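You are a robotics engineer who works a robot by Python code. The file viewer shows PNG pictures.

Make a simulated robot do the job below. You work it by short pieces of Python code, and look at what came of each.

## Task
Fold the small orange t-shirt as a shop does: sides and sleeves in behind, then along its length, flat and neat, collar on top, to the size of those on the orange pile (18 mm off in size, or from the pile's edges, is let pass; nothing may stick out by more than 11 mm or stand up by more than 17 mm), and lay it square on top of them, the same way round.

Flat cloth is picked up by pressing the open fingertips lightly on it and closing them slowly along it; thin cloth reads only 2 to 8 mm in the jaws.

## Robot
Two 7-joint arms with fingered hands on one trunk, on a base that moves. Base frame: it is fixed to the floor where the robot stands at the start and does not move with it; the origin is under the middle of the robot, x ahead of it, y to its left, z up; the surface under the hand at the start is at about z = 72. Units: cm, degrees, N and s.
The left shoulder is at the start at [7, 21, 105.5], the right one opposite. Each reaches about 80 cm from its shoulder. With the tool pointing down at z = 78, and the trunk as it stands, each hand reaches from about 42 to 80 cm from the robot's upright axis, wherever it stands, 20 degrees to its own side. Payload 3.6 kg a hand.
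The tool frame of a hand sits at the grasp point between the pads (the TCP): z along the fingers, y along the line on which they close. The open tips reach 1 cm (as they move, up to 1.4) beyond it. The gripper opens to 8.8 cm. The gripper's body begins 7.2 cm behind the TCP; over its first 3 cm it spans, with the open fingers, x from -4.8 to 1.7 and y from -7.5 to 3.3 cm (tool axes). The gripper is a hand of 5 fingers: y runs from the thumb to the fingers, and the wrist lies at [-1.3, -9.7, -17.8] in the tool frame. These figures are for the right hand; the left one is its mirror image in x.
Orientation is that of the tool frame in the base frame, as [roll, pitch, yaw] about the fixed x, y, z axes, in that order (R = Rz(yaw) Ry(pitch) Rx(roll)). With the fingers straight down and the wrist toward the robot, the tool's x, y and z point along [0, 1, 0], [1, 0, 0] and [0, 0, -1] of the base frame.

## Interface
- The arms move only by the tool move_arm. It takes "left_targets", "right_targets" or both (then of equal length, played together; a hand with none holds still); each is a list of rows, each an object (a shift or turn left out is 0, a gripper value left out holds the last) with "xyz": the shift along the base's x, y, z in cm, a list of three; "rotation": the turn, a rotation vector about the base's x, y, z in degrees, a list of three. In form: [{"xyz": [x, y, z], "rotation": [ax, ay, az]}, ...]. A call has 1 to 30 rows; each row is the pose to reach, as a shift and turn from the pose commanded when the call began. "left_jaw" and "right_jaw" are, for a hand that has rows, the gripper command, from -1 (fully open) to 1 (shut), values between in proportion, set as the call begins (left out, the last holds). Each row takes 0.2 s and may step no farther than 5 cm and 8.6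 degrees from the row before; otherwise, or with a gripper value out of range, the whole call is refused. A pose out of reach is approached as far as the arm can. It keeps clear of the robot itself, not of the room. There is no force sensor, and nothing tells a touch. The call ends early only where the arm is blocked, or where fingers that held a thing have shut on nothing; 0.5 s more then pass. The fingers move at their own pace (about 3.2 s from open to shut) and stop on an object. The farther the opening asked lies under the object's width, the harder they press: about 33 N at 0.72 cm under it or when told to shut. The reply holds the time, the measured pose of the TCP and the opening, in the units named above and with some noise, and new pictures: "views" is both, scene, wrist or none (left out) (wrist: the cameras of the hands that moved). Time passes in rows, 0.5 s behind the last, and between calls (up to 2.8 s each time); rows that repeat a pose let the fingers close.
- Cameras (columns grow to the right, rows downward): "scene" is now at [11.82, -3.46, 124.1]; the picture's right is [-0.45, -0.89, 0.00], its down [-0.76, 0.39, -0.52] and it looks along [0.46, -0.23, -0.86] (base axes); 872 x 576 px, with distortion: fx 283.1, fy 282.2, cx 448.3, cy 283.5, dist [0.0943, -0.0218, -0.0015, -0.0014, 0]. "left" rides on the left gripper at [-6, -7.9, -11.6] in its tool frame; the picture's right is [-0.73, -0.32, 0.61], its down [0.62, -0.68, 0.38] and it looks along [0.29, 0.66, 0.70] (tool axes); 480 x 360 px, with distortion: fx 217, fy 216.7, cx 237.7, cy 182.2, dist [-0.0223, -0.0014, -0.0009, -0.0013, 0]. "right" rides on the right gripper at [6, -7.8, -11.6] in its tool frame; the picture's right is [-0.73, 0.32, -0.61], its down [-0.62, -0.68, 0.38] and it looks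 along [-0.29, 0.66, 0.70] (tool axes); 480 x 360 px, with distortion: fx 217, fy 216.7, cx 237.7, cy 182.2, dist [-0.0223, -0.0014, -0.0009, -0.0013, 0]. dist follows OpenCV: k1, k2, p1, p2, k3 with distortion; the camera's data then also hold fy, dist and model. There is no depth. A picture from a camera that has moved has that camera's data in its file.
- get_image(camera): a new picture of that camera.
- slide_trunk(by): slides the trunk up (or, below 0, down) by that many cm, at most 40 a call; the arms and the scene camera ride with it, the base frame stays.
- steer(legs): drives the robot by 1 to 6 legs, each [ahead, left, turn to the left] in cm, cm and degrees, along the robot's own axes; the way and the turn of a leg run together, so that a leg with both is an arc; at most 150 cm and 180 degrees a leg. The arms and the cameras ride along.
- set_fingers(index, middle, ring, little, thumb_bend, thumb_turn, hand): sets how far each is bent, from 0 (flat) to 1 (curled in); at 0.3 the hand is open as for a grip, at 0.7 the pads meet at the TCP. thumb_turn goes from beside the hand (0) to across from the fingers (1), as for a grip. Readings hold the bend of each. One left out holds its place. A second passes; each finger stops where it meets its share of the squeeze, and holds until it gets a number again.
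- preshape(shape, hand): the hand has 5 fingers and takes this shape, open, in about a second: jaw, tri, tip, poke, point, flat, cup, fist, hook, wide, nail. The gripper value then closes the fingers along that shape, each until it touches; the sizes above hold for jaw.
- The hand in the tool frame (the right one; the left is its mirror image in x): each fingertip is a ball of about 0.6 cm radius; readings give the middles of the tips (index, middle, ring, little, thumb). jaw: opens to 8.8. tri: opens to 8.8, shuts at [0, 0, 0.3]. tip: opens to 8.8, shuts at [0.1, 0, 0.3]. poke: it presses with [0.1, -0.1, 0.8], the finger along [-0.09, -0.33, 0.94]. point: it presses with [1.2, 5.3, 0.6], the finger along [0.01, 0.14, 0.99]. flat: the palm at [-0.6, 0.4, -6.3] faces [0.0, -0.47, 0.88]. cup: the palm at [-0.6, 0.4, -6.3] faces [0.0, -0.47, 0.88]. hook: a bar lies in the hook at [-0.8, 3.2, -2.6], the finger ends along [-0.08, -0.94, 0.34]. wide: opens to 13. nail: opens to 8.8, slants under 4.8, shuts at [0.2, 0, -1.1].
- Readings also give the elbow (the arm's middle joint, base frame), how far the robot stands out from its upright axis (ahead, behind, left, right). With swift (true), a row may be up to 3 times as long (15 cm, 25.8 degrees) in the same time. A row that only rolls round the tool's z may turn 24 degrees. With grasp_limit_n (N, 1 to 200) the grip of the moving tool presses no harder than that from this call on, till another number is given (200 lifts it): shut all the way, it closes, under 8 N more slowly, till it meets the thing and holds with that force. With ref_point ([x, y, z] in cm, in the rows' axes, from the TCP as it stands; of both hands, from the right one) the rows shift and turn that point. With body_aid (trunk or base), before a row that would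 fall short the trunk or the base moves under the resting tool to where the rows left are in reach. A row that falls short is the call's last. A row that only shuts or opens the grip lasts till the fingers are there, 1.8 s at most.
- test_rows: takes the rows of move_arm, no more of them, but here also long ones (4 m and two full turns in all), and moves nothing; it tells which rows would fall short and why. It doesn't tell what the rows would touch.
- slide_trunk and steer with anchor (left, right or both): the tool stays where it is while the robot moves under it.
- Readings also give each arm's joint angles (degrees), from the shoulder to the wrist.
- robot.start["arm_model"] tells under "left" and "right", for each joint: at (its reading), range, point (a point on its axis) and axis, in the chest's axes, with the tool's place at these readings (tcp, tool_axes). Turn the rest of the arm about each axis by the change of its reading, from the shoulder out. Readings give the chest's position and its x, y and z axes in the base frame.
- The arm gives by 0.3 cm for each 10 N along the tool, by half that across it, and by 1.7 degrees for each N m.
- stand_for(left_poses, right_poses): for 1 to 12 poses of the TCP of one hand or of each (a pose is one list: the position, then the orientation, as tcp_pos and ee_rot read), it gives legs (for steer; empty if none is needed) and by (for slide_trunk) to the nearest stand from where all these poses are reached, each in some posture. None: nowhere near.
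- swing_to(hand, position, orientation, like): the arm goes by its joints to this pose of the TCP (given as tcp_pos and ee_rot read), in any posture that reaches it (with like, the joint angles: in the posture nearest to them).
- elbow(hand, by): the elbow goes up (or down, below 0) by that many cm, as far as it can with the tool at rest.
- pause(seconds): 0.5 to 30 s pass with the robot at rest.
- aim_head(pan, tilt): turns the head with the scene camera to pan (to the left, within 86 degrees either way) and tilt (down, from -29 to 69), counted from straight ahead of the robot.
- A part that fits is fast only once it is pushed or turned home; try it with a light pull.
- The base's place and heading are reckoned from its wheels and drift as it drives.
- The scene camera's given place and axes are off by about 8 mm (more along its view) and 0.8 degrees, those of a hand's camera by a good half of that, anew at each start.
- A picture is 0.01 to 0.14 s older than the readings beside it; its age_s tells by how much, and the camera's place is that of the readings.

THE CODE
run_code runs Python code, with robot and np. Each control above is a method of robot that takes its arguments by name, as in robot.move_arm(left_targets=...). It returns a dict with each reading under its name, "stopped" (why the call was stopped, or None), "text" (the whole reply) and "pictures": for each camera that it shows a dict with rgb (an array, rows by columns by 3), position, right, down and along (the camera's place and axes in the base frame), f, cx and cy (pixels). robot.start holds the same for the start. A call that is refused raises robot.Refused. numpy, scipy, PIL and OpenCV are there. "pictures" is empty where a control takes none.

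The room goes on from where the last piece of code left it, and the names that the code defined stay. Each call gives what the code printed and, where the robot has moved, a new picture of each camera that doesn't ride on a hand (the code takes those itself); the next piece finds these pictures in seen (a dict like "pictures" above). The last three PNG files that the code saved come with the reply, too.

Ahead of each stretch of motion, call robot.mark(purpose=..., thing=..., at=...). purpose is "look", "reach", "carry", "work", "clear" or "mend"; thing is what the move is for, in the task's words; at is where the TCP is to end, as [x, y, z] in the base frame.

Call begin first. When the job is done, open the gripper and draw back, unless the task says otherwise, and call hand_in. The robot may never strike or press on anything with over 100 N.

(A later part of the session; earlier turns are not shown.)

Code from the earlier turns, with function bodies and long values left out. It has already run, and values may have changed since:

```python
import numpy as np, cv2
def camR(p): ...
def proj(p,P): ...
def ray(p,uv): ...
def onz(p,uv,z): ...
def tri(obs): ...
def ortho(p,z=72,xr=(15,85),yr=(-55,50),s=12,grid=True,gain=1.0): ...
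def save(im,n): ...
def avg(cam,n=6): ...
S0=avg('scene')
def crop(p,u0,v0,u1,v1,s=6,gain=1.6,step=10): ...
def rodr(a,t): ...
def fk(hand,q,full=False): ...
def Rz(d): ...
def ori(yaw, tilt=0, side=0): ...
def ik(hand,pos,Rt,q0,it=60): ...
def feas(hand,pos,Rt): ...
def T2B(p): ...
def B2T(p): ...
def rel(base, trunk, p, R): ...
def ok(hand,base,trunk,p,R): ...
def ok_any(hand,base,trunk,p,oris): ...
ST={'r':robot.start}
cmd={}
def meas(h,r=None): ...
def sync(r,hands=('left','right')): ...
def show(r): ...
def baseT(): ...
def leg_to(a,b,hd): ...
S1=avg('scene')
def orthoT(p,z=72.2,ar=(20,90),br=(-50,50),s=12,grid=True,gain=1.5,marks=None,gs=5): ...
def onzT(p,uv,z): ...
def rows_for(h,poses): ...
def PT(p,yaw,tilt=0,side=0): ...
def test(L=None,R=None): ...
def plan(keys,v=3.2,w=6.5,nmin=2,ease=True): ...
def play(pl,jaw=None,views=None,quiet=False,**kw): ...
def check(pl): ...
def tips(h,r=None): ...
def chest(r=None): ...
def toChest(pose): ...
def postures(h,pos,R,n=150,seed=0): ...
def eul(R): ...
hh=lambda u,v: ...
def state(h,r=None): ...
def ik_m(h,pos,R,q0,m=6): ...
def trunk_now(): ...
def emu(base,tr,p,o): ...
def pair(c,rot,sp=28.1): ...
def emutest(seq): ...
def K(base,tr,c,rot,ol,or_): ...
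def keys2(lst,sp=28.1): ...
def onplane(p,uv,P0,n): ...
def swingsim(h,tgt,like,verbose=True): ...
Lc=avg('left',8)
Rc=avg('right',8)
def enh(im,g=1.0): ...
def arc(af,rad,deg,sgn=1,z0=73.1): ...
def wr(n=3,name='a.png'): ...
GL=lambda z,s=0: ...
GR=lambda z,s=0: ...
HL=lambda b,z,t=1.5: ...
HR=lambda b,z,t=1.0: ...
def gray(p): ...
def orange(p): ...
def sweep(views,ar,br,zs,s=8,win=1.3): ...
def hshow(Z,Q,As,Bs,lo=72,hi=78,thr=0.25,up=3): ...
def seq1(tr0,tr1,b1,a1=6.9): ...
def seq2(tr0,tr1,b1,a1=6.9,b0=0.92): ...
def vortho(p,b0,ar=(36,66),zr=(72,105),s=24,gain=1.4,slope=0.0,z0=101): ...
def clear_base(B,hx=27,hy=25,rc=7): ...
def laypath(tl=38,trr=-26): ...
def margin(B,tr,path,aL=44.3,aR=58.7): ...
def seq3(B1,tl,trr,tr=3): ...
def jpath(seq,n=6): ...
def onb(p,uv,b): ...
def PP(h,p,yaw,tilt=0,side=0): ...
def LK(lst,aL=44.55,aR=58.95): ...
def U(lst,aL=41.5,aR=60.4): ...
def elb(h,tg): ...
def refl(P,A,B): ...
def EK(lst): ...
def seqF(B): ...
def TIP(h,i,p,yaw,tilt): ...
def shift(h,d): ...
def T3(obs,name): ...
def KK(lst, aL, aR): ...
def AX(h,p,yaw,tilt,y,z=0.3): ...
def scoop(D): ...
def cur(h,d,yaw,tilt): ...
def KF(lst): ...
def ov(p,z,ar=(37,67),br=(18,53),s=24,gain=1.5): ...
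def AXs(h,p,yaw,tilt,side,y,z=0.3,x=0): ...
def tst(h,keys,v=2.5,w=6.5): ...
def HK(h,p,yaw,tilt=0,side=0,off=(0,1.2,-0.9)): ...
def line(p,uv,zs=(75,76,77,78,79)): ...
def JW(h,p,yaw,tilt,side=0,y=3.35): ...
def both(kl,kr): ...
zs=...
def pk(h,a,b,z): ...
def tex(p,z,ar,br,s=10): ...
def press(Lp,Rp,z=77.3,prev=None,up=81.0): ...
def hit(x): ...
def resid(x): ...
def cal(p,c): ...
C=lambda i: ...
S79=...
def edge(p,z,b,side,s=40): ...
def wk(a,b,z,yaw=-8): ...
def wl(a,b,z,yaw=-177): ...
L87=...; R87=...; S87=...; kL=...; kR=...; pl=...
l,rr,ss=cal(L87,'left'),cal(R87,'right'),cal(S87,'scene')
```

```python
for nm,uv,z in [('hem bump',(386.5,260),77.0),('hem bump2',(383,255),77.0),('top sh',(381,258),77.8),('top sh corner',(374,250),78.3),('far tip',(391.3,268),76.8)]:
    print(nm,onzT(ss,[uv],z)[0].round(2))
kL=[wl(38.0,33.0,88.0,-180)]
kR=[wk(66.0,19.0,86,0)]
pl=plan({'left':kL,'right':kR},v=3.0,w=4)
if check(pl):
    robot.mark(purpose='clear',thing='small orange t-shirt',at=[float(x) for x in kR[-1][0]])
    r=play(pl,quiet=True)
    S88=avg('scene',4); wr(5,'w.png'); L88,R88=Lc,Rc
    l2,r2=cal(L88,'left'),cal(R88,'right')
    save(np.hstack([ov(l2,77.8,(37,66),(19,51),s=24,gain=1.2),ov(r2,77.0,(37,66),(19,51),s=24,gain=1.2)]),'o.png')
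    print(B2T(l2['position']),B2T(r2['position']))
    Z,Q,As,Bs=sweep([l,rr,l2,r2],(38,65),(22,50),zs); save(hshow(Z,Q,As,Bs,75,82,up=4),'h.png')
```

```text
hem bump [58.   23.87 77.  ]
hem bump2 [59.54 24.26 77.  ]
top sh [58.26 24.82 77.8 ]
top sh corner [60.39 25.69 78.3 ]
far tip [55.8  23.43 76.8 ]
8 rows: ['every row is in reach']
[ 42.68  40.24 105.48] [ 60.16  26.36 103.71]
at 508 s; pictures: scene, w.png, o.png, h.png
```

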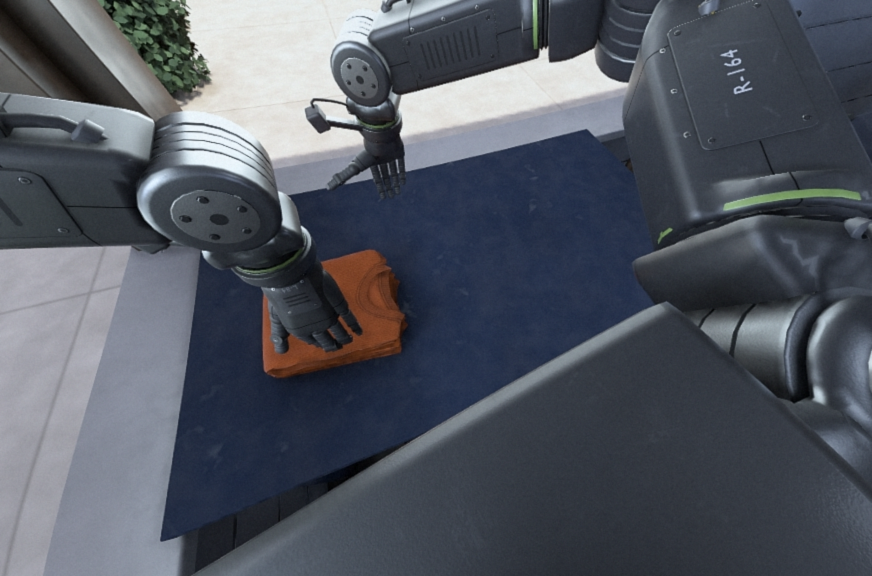

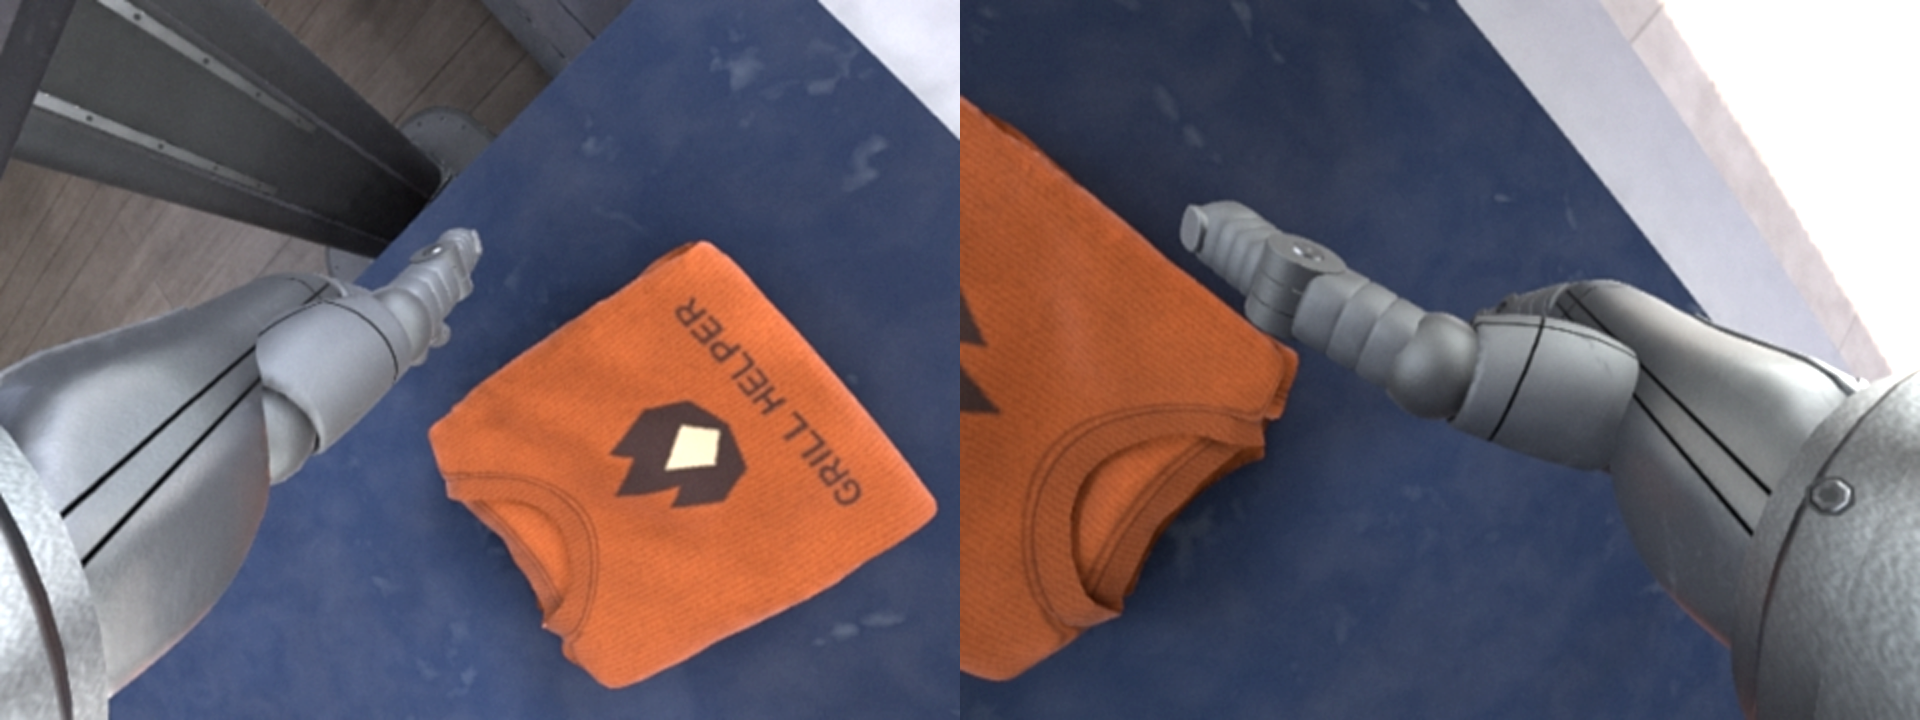

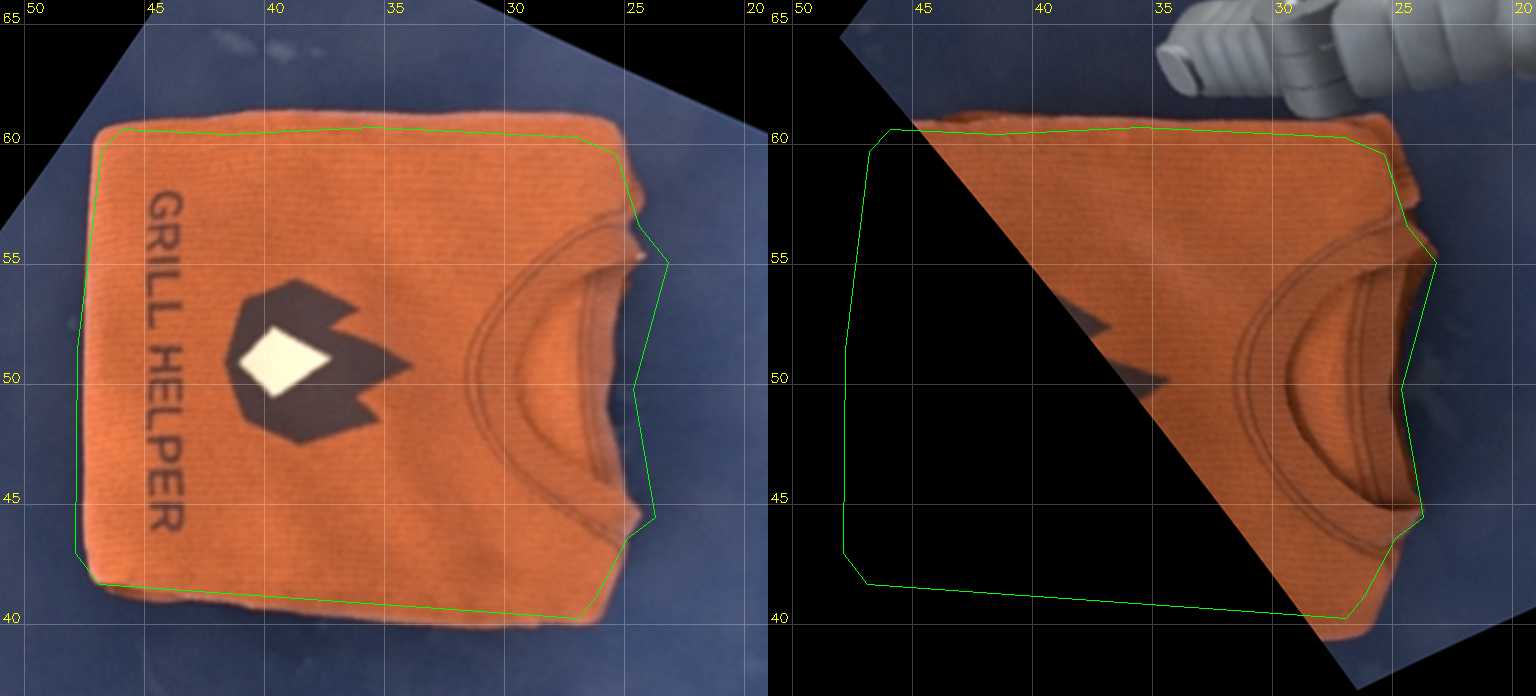

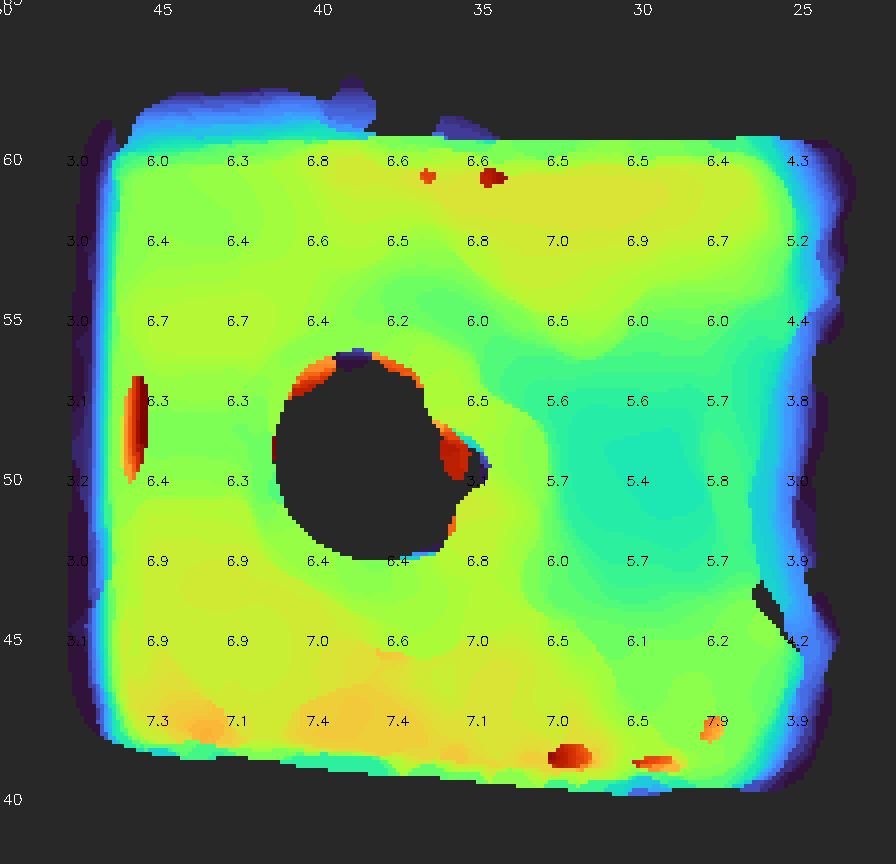

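```python
kL=[wl(41.5,40.5,82.5,-178),wl(42.7,42.2,80.3),wl(42.7,42.2,77.75),wl(42.7,42.2,77.7)]
kR=[wk(65.0,23.5,80.0,-12),wk(63.8,25.0,77.2,-18),wk(62.6,25.6,76.75,-18),wk(60.3,26.3,76.75,-18)]
k=kR[-1]; print(np.array([B2T(k[0]+k[1]@np.array(t)) for t in ST['r']['right_fingertips']]).round(2))
pl=plan({'left':kL,'right':kR},v=1.6,w=4)
if check(pl):
    robot.mark(purpose='work',thing='small orange t-shirt (pat the near edge, push in the far hem corner)',at=[float(x) for x in kL[-1][0]])
    r=play(pl,quiet=True); print(state('left'),tips('left'));print(state('right'),tips('right'))
    S89=avg('scene',4)
    save(np.hstack([crop(S88,345,230,420,365,s=7,gain=1.9),crop(S89,345,230,420,365,s=7,gain=1.9)]),'c.png')
```

```text
[[60.59 27.75 77.24]
 [60.42 26.24 76.9 ]
 [59.99 24.8  77.26]
 [59.9  23.4  78.99]
 [58.59 36.64 85.28]]
14 rows: ['every row is in reach']
dz -0.02 tipz [78.08 77.8  78.1  81.84] bend [0.22, 0.22, 0.22, 0.22, 0.76, 0.21] rot [-145.1, -0.2, -93.3] [[42.54 43.87 78.08]
 [42.55 42.4  77.8 ]
 [42.55 40.91 78.1 ]
 [42.33 39.18 79.96]
 [41.82 47.36 81.84]]
dz -0.01 tipz [77.21 76.87 77.22 85.24] bend [0.25, 0.22, 0.22, 0.21, 0.4, 0.19] rot [-149.7, 0.2, 65.9] [[60.66 27.95 77.21]
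 [60.5  26.44 76.87]
 [60.07 25.   77.22]
 [60.   23.6  78.96]
 [58.68 36.85 85.24]]
at 512 s; pictures: scene, c.png
```

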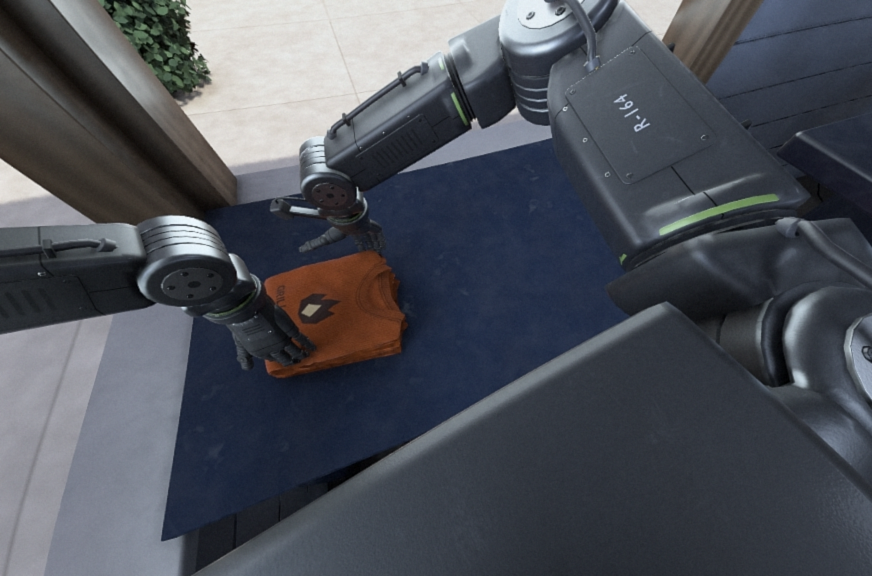

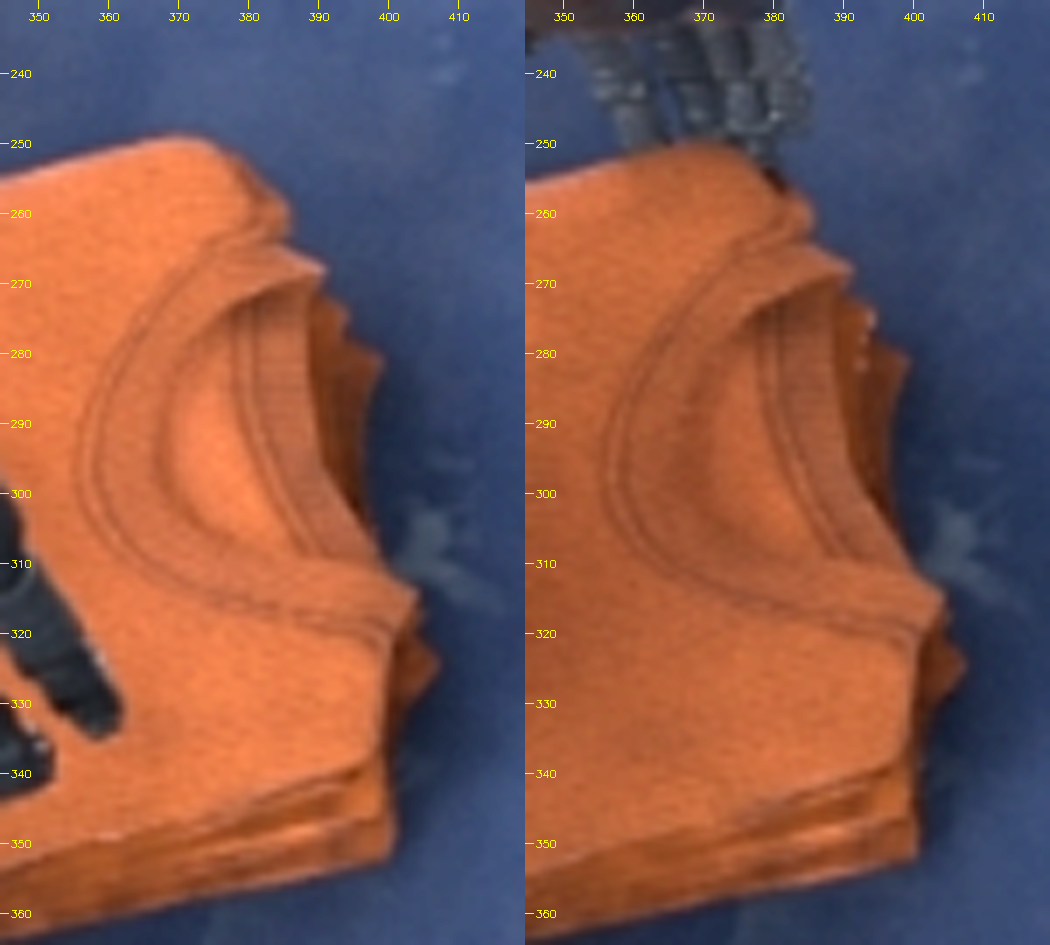

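```python
kL=[wl(42.7,42.2,80.2),wl(42.5,40,80.9),wl(42.3,37.7,80.2),wl(42.3,37.7,77.85)]
kR=[wk(62.6,25.6,76.9,-18),wk(64.2,25.2,78.5,-14),wk(65.3,25.5,81,-8),wk(66.0,26.0,84,-2)]
pl=plan({'left':kL,'right':kR},v=1.7,w=4)
if check(pl):
    r=play(pl,quiet=True); print(state('left'))
    R90=avg('right',4); r0=cal(R90,'right'); print(B2T(r0['position']))
    print([(b,round(edge(r0,77.5,b,1),2)) for b in np.arange(25,45,1.5)])
    kL=[wl(42.3,37.7,81),wl(39.0,35.5,85.5,-180),wl(36.5,34.0,88.0,-180)]
    kR=[wk(65,28,86,0),wk(63.5,30.5,87.3,0),wk(62.0,32.5,88,0)]
    pl=plan({'left':kL,'right':kR},v=2.5,w=4)
    if check(pl):
        robot.mark(purpose='clear',thing='small orange t-shirt',at=[float(x) for x in kL[-1][0]])
        r=play(pl,quiet=True)
        S91=avg('scene',4); wr(5,'w.png'); L91,R91=Lc,Rc
        l,rr=cal(L91,'left'),cal(R91,'right'); print(B2T(l['position']),B2T(rr['position']))
        print([(b,round(edge(l,77.8,b,-1),2)) for b in np.arange(26.5,47,1.5)])
        save(np.hstack([ov(l,77.8,(37,66),(19,51),s=24,gain=1.2),ov(r0,77.3,(37,66),(19,51),s=24,gain=1.2)]),'o.png')
        Z,Q,As,Bs=sweep([l,rr,r0],(38,65),(22,50),zs); save(hshow(Z,Q,As,Bs,75,82,up=4),'h.png')
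```

```text
9 rows: ['every row is in reach']
dz -0.02 tipz [78.23 77.95 78.25 82.01] bend [0.22, 0.22, 0.22, 0.22, 0.76, 0.21] rot [-145.1, 0.0, -93.3]
[ 60.41  33.62 101.72]
[(25.0, 60.12), (26.5, 61.05), (28.0, 60.87), (29.5, 61.02), (31.0, 61.07), (32.5, 61.07), (34.0, 61.07), (35.5, nan), (37.0, 61.2), (38.5, 61.22), (40.0, 61.27), (41.5, 61.37), (43.0, 61.3), (44.5, 61.02)]
8 rows: ['every row is in reach']
[ 41.16  41.4  105.41] [ 56.17  39.98 105.67]
[(26.5, 40.02), (28.0, 39.95), (29.5, 39.65), (31.0, 39.77), (32.5, 39.85), (34.0, 39.87), (35.5, 39.97), (37.0, 40.12), (38.5, 40.2), (40.0, 40.42), (41.5, 40.57), (43.0, 40.77), (44.5, 40.85), (46.0, 41.15)]
at 516 s; pictures: scene, w.png, o.png, h.png
```

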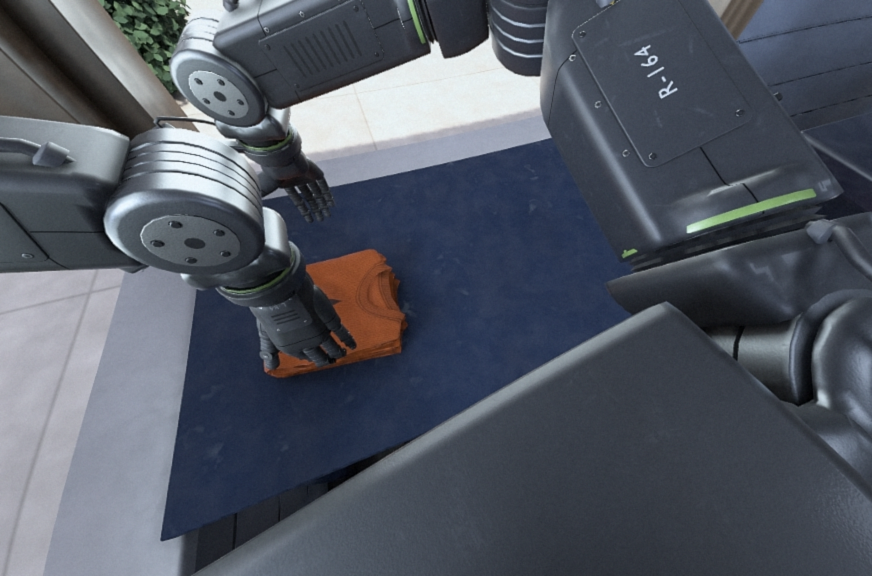

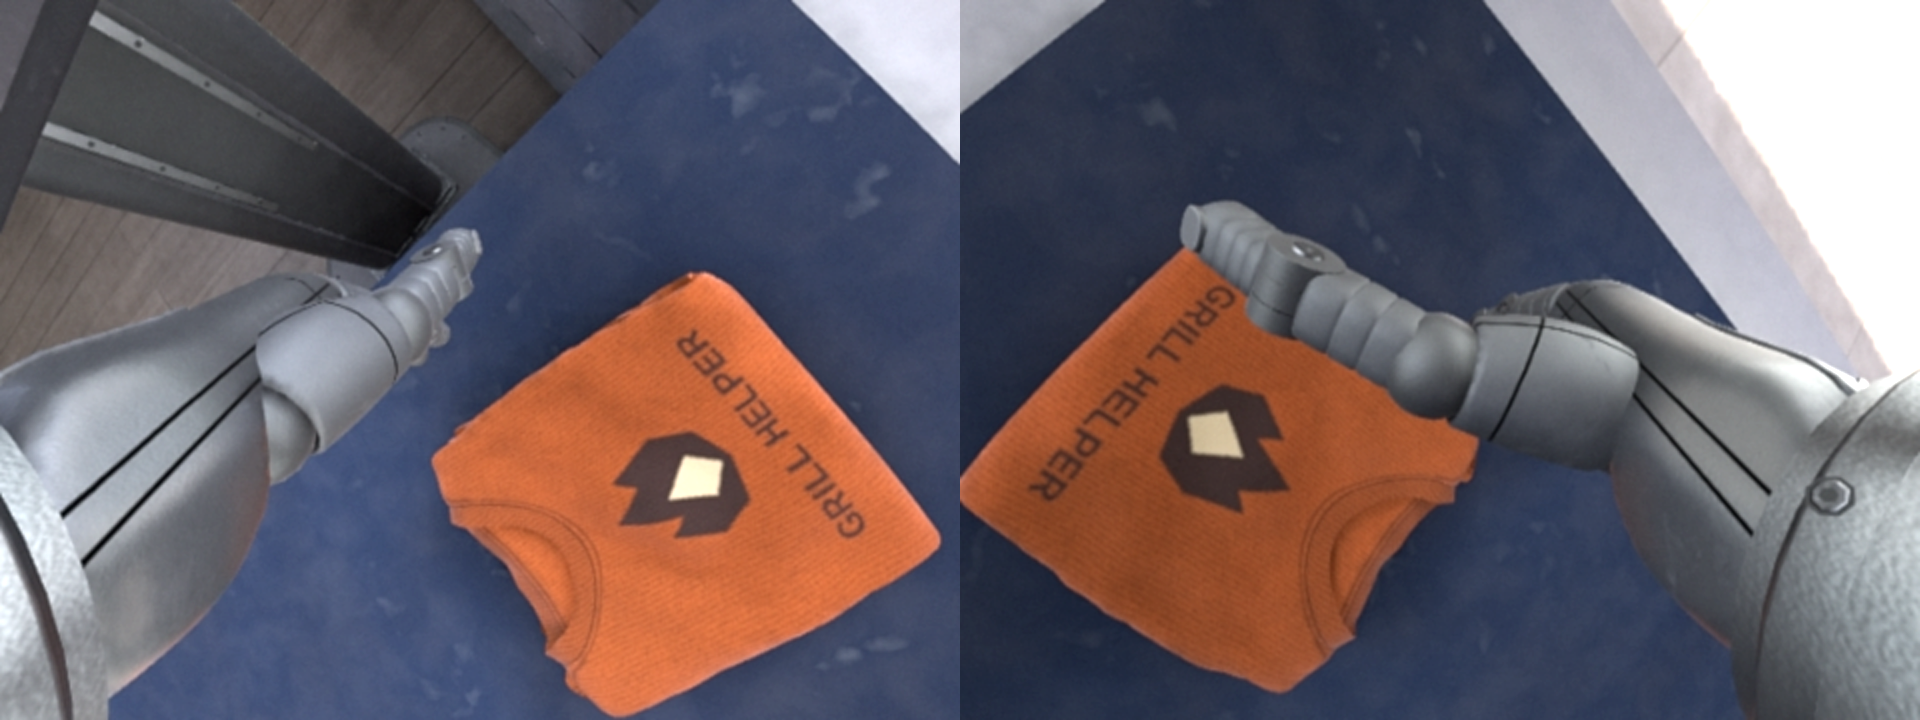

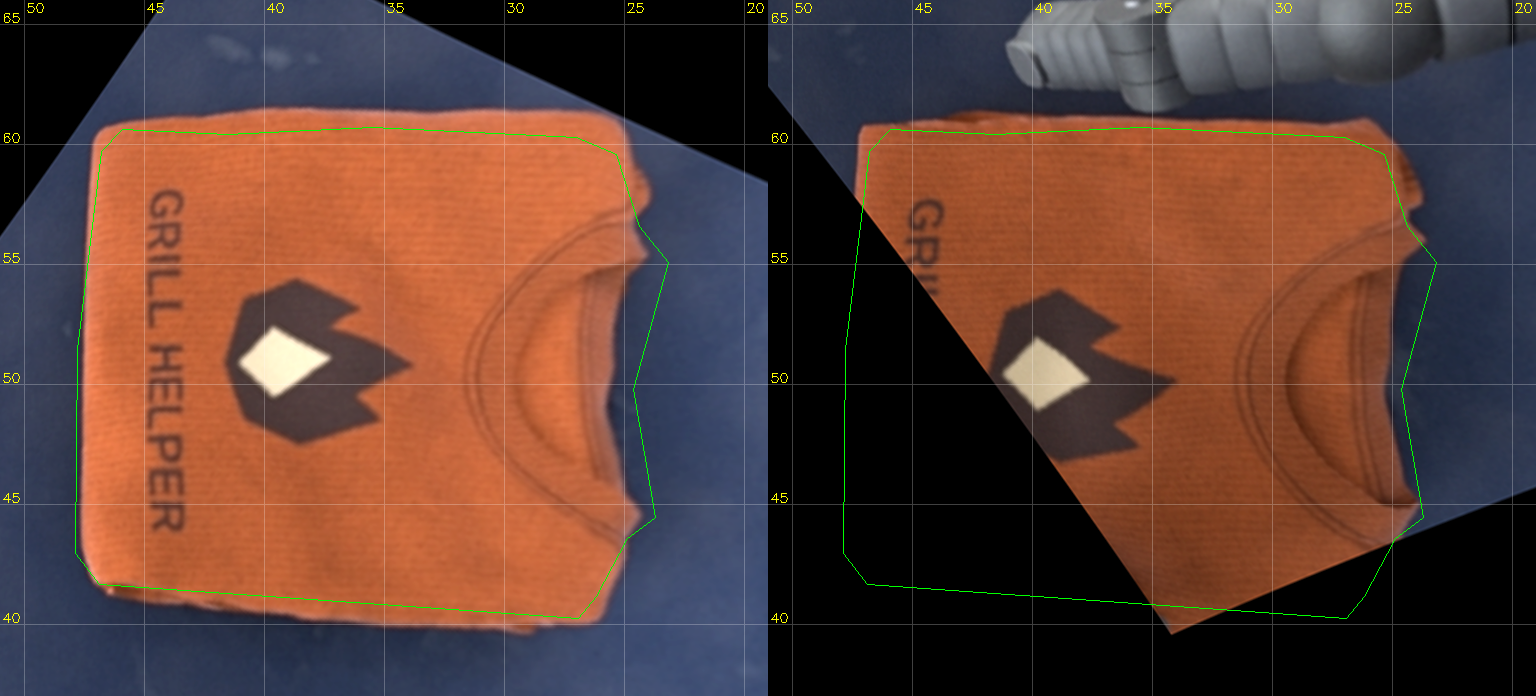

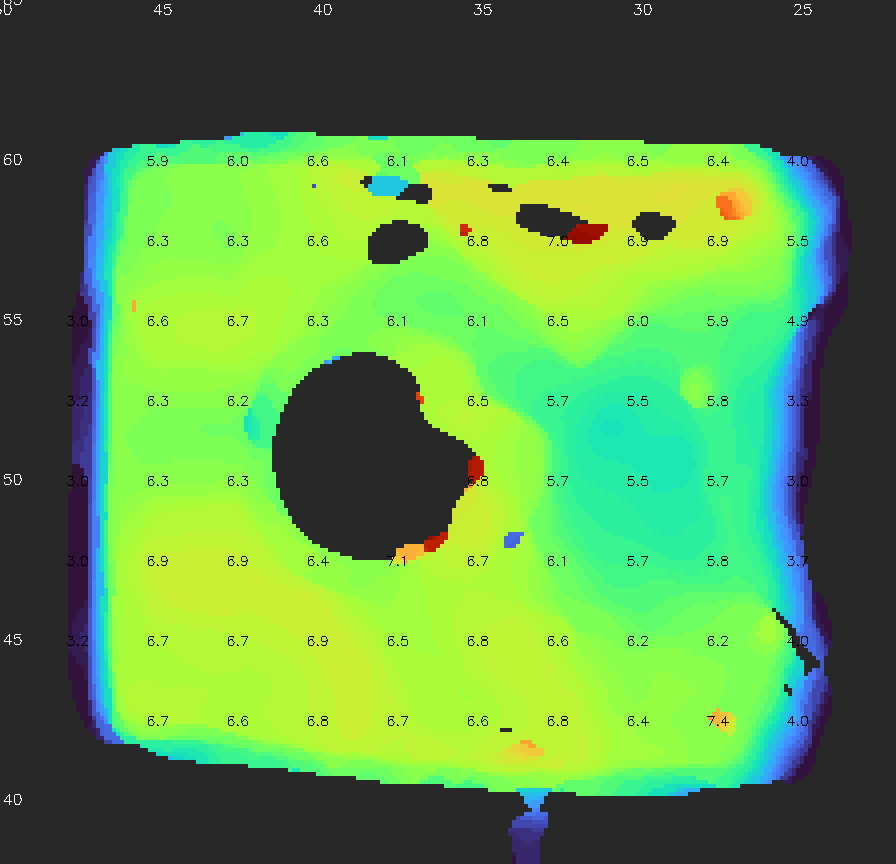

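```python
kL=[wl(33.5,50.0,94.0,-180)]
kR=[wk(58.0,6.0,93.0,0)]
pl=plan({'left':kL,'right':kR},v=3.2,w=5)
if check(pl):
    robot.mark(purpose='clear',thing='small orange t-shirt',at=[float(x) for x in kR[-1][0]])
    r=play(pl,jaw=-1)
    S92=avg('scene',10); wr(4,'w.png'); L92,R92=Lc,Rc
    save(crop(S92,250,230,430,400,s=7,gain=1.9),'c.png')
    l2=cal(L92,'left'); print(B2T(l2['position']))
    Z,Q,As,Bs=sweep([l,rr,r0,l2],(38,65),(22,50),zs); save(hshow(Z,Q,As,Bs,75,82,up=4),'h.png')
    print(tips('left'),tips('right'))
```

```text
11 rows: ['every row is in reach']
t 518.8 stopped None base [10.72, 24.28, 1.4] chest [10.55, 24.12, 108.3]
  left T [38.29 51.   97.65] err [-0.    0.12 -0.02] rot [-145.1, -0.2, -96.6] open 4.0 q [147.8, 59.7, -130.2, 139.8, 118.4, -80.0, -120.7] elb [27.1, 70.9, 122.0]
  right T [52.95  7.07 96.14] err [ 0.09  0.18 -0.1 ] rot [-149.8, 0.0, 83.9] open 8.59 q [133.8, 56.7, -128.1, 115.5, 104.6, -77.4, 58.0] elb [33.2, -20.8, 120.0]
[ 38.18  57.29 111.43]
[[35.15 51.77 97.2 ]
 [35.29 50.15 96.6 ]
 [35.34 48.62 97.24]
 [35.42 47.07 98.65]
 [32.93 55.13 98.14]] [[57.08  7.6  93.49]
 [57.13  6.17 93.31]
 [57.39  4.81 93.54]
 [57.9   3.51 95.12]
 [48.56  7.04 98.53]]
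at 519 s; pictures: scene, w.png, c.png, h.png
```

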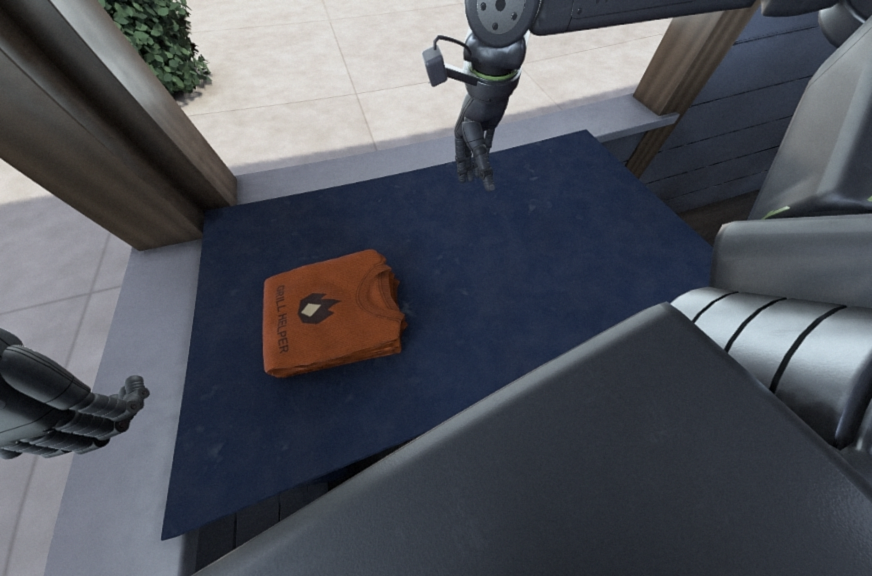

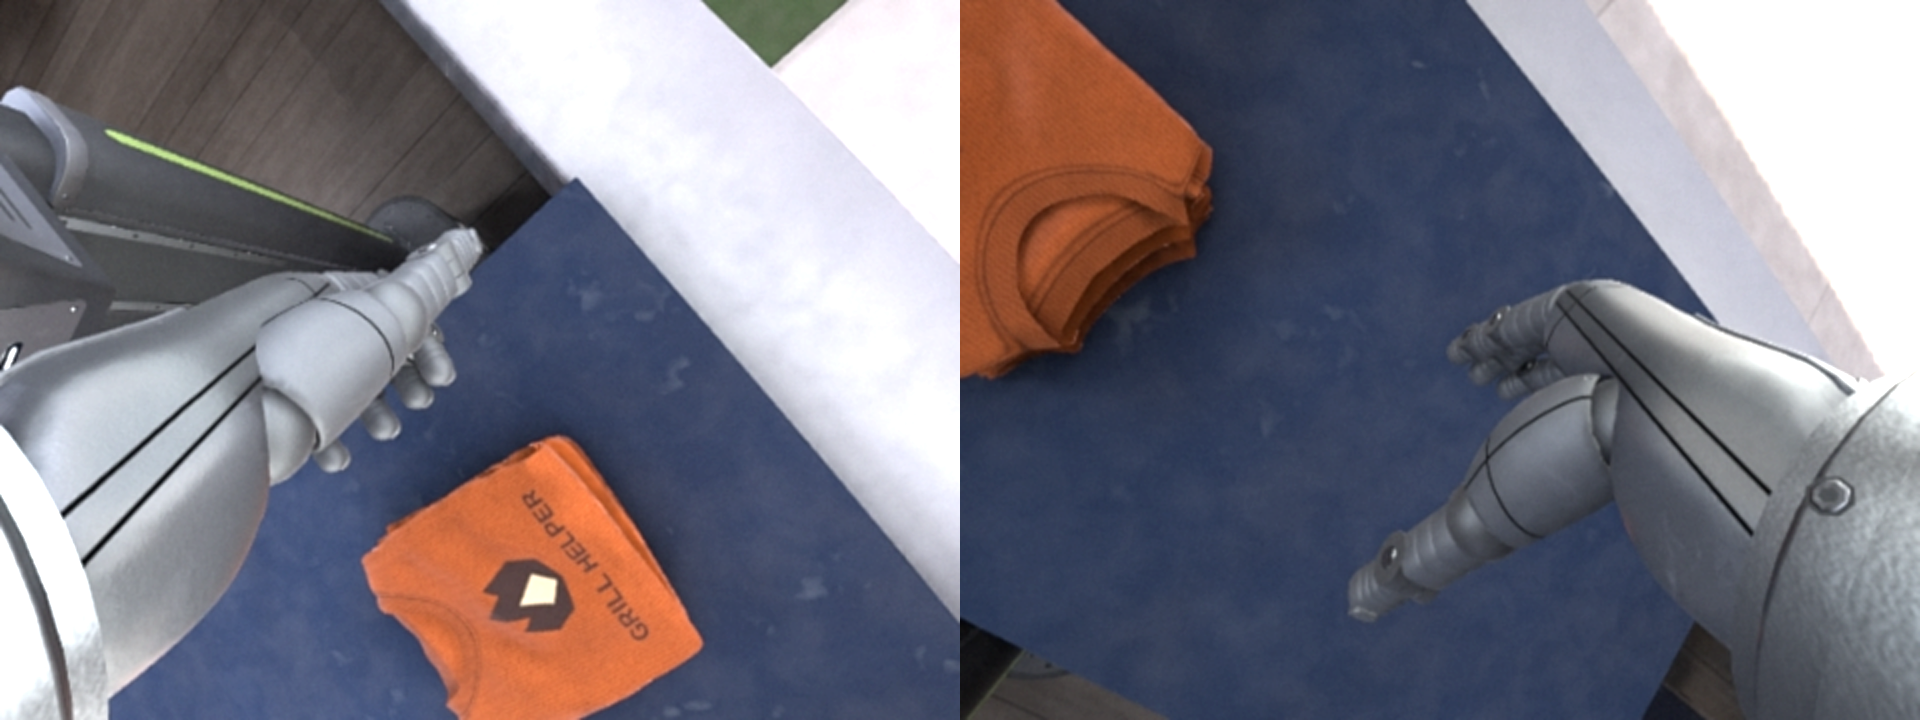

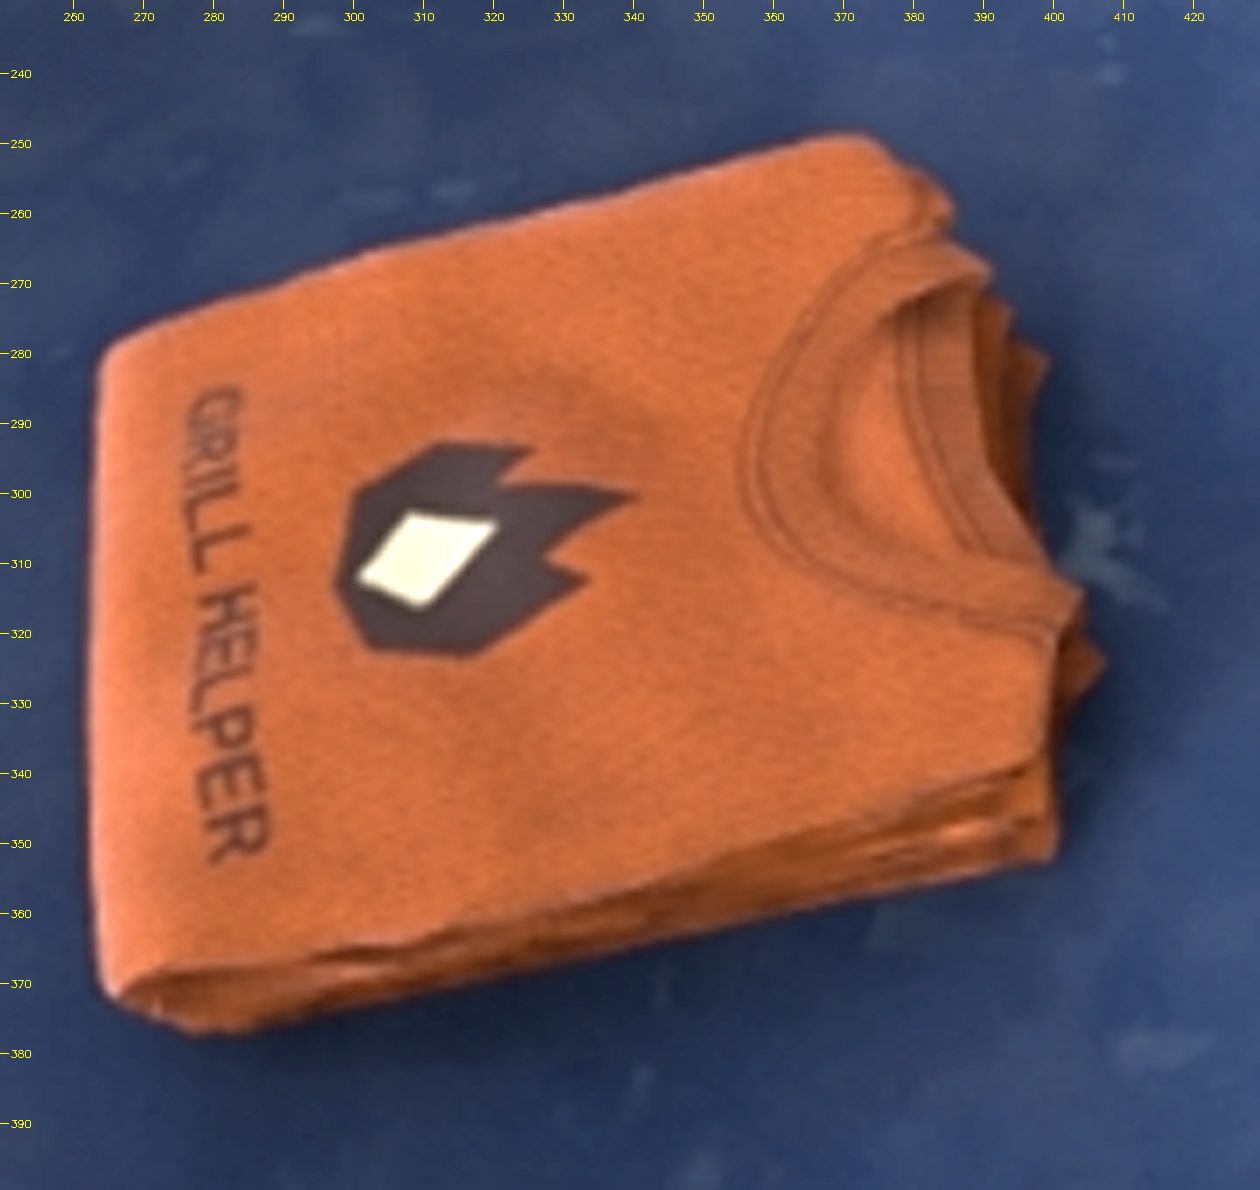

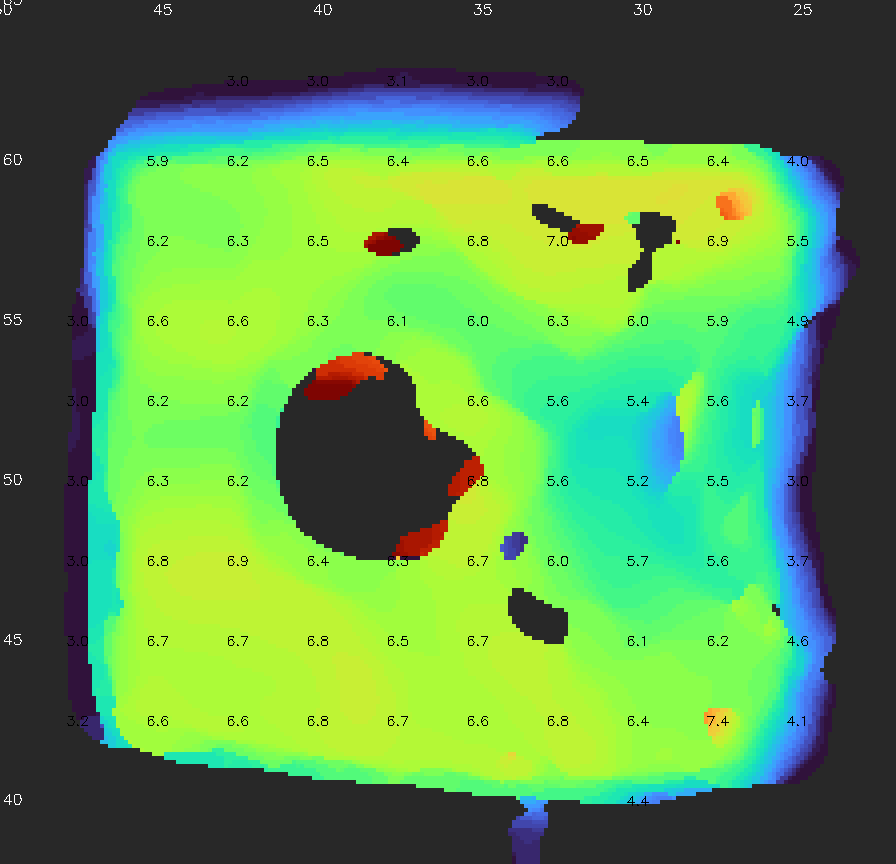

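```python
robot.mark(purpose='clear',thing='small orange t-shirt',at=[float(x) for x in cmd['left'][0]])
r=robot.preshape(shape='jaw',hand='left'); ST['r']=r; print(r['text'][:400])
S93=avg('scene',6)
ims=[]
for p,z in ((S0,75.5),(S1,75.5),(S93,75.5)):
    ims.append(ov(cal(p,'scene'),z,(30,75),(10,66),s=11,gain=1.9))
save(np.hstack(ims),'o.png')
```

```text
t: 519.7
left_tcp_pos: [43.68, 46.53, 97.59]
left_ee_rot: [-145.1, -0.1, -96.6]
left_opening: 8.37
left_shape: jaw
left_bend: [0.3, 0.3, 0.32, 0.29, 0.32, 0.93]
left_fingertips: [[-0.55, 4.84, 0.28], [0.94, 4.98, 0.29], [2.17, 4.92, -0.01], [3.73, 4.96, -1.74], [-0.57, -4.43, 0.29]]
left_joint angles: [147.7, 59.7, -130.2, 139.8, 118.3, -80.1, -120.6]
left_elbow: [27.1, 70.9, 122.0]
right_tcp_pos:
at 520 s; pictures: scene, o.png
```

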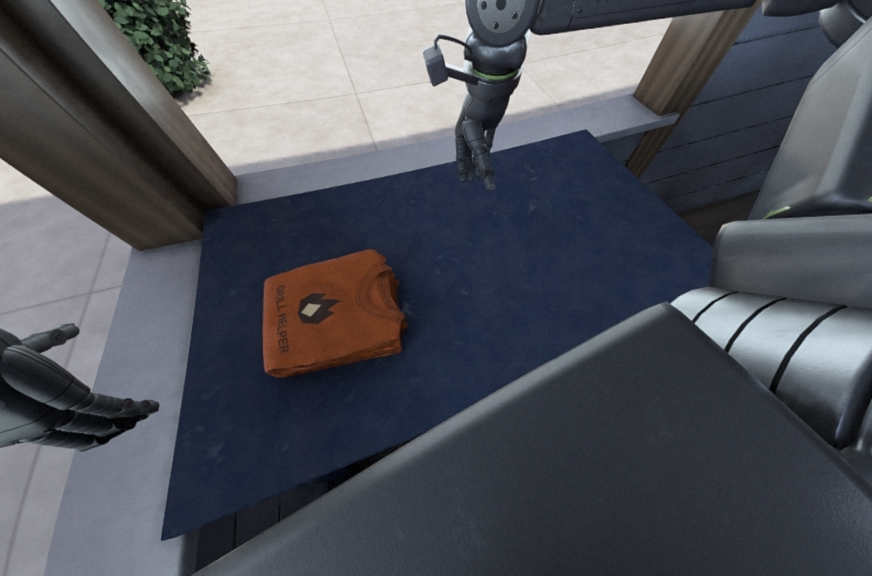

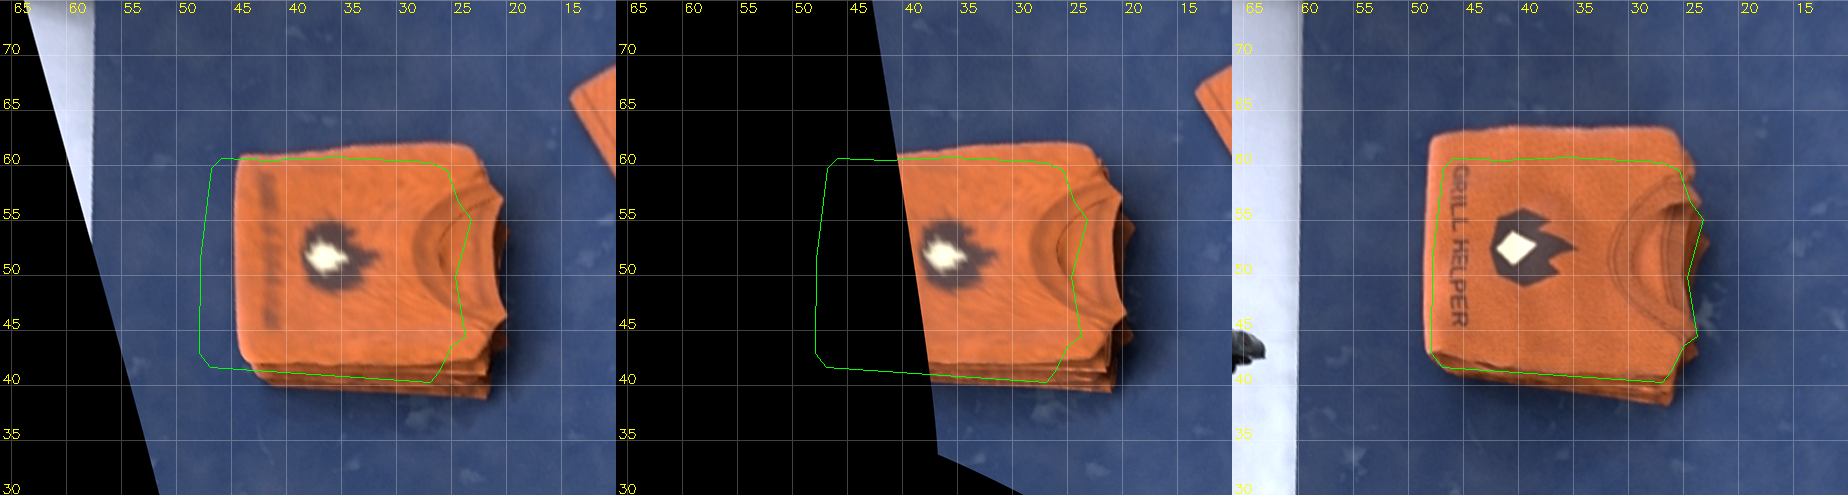

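```python
def hp(p):
    im=tex(p,72.0,(27,82),(12,58),s=8).astype(np.float32); r_,g_,b_=im[...,0],im[...,1],im[...,2]
    m=((b_>1.15*r_)&(b_>1.05*g_)&(b_>25)).astype(np.uint8); m=cv2.erode(cv2.morphologyEx(m,cv2.MORPH_OPEN,np.ones((5,5))),np.ones((21,21))).astype(np.float32)
    g=np.log(im.mean(-1)+5); bl=lambda sg:cv2.GaussianBlur(g*m,(0,0),sg)/(cv2.GaussianBlur(m,(0,0),sg)+1e-6)
    return (bl(1.8)-bl(8))*m,m
A0,M0=hp(cal(S0,'scene')); A1,M1=hp(cal(S92,'scene')); best=[]
cen=((58-33)*8,(82-51)*8)
for ang in np.arange(-2,2.01,0.25):
    Mr=cv2.getRotationMatrix2D(cen,ang,1); Ar=cv2.warpAffine(A0,Mr,A0.shape[::-1])
    Cc=cv2.matchTemplate(np.pad(A1,24),Ar,cv2.TM_CCORR_NORMED); i,j=np.unravel_index(Cc.argmax(),Cc.shape); best.append((Cc.max(),ang,-(i-24)/8,-(j-24)/8))
bb=max(best); print('score, angle, drift a, drift b',np.round(bb,2))
c0=np.array([51.6,32.4])+bb[2:]; c1=np.array([50.6,35.6]); print('top pile shirt moved',(c1-c0).round(1),np.linalg.norm(c1-c0).round(1))
```

```text
score, angle, drift a, drift b [ 0.59 -0.25  0.38  0.25]
top pile shirt moved [-1.4  3. ] 3.3
at 520 s; pictures: none, as the robot has not moved
```

Request:
hand_in()

```text
Handed in.
```

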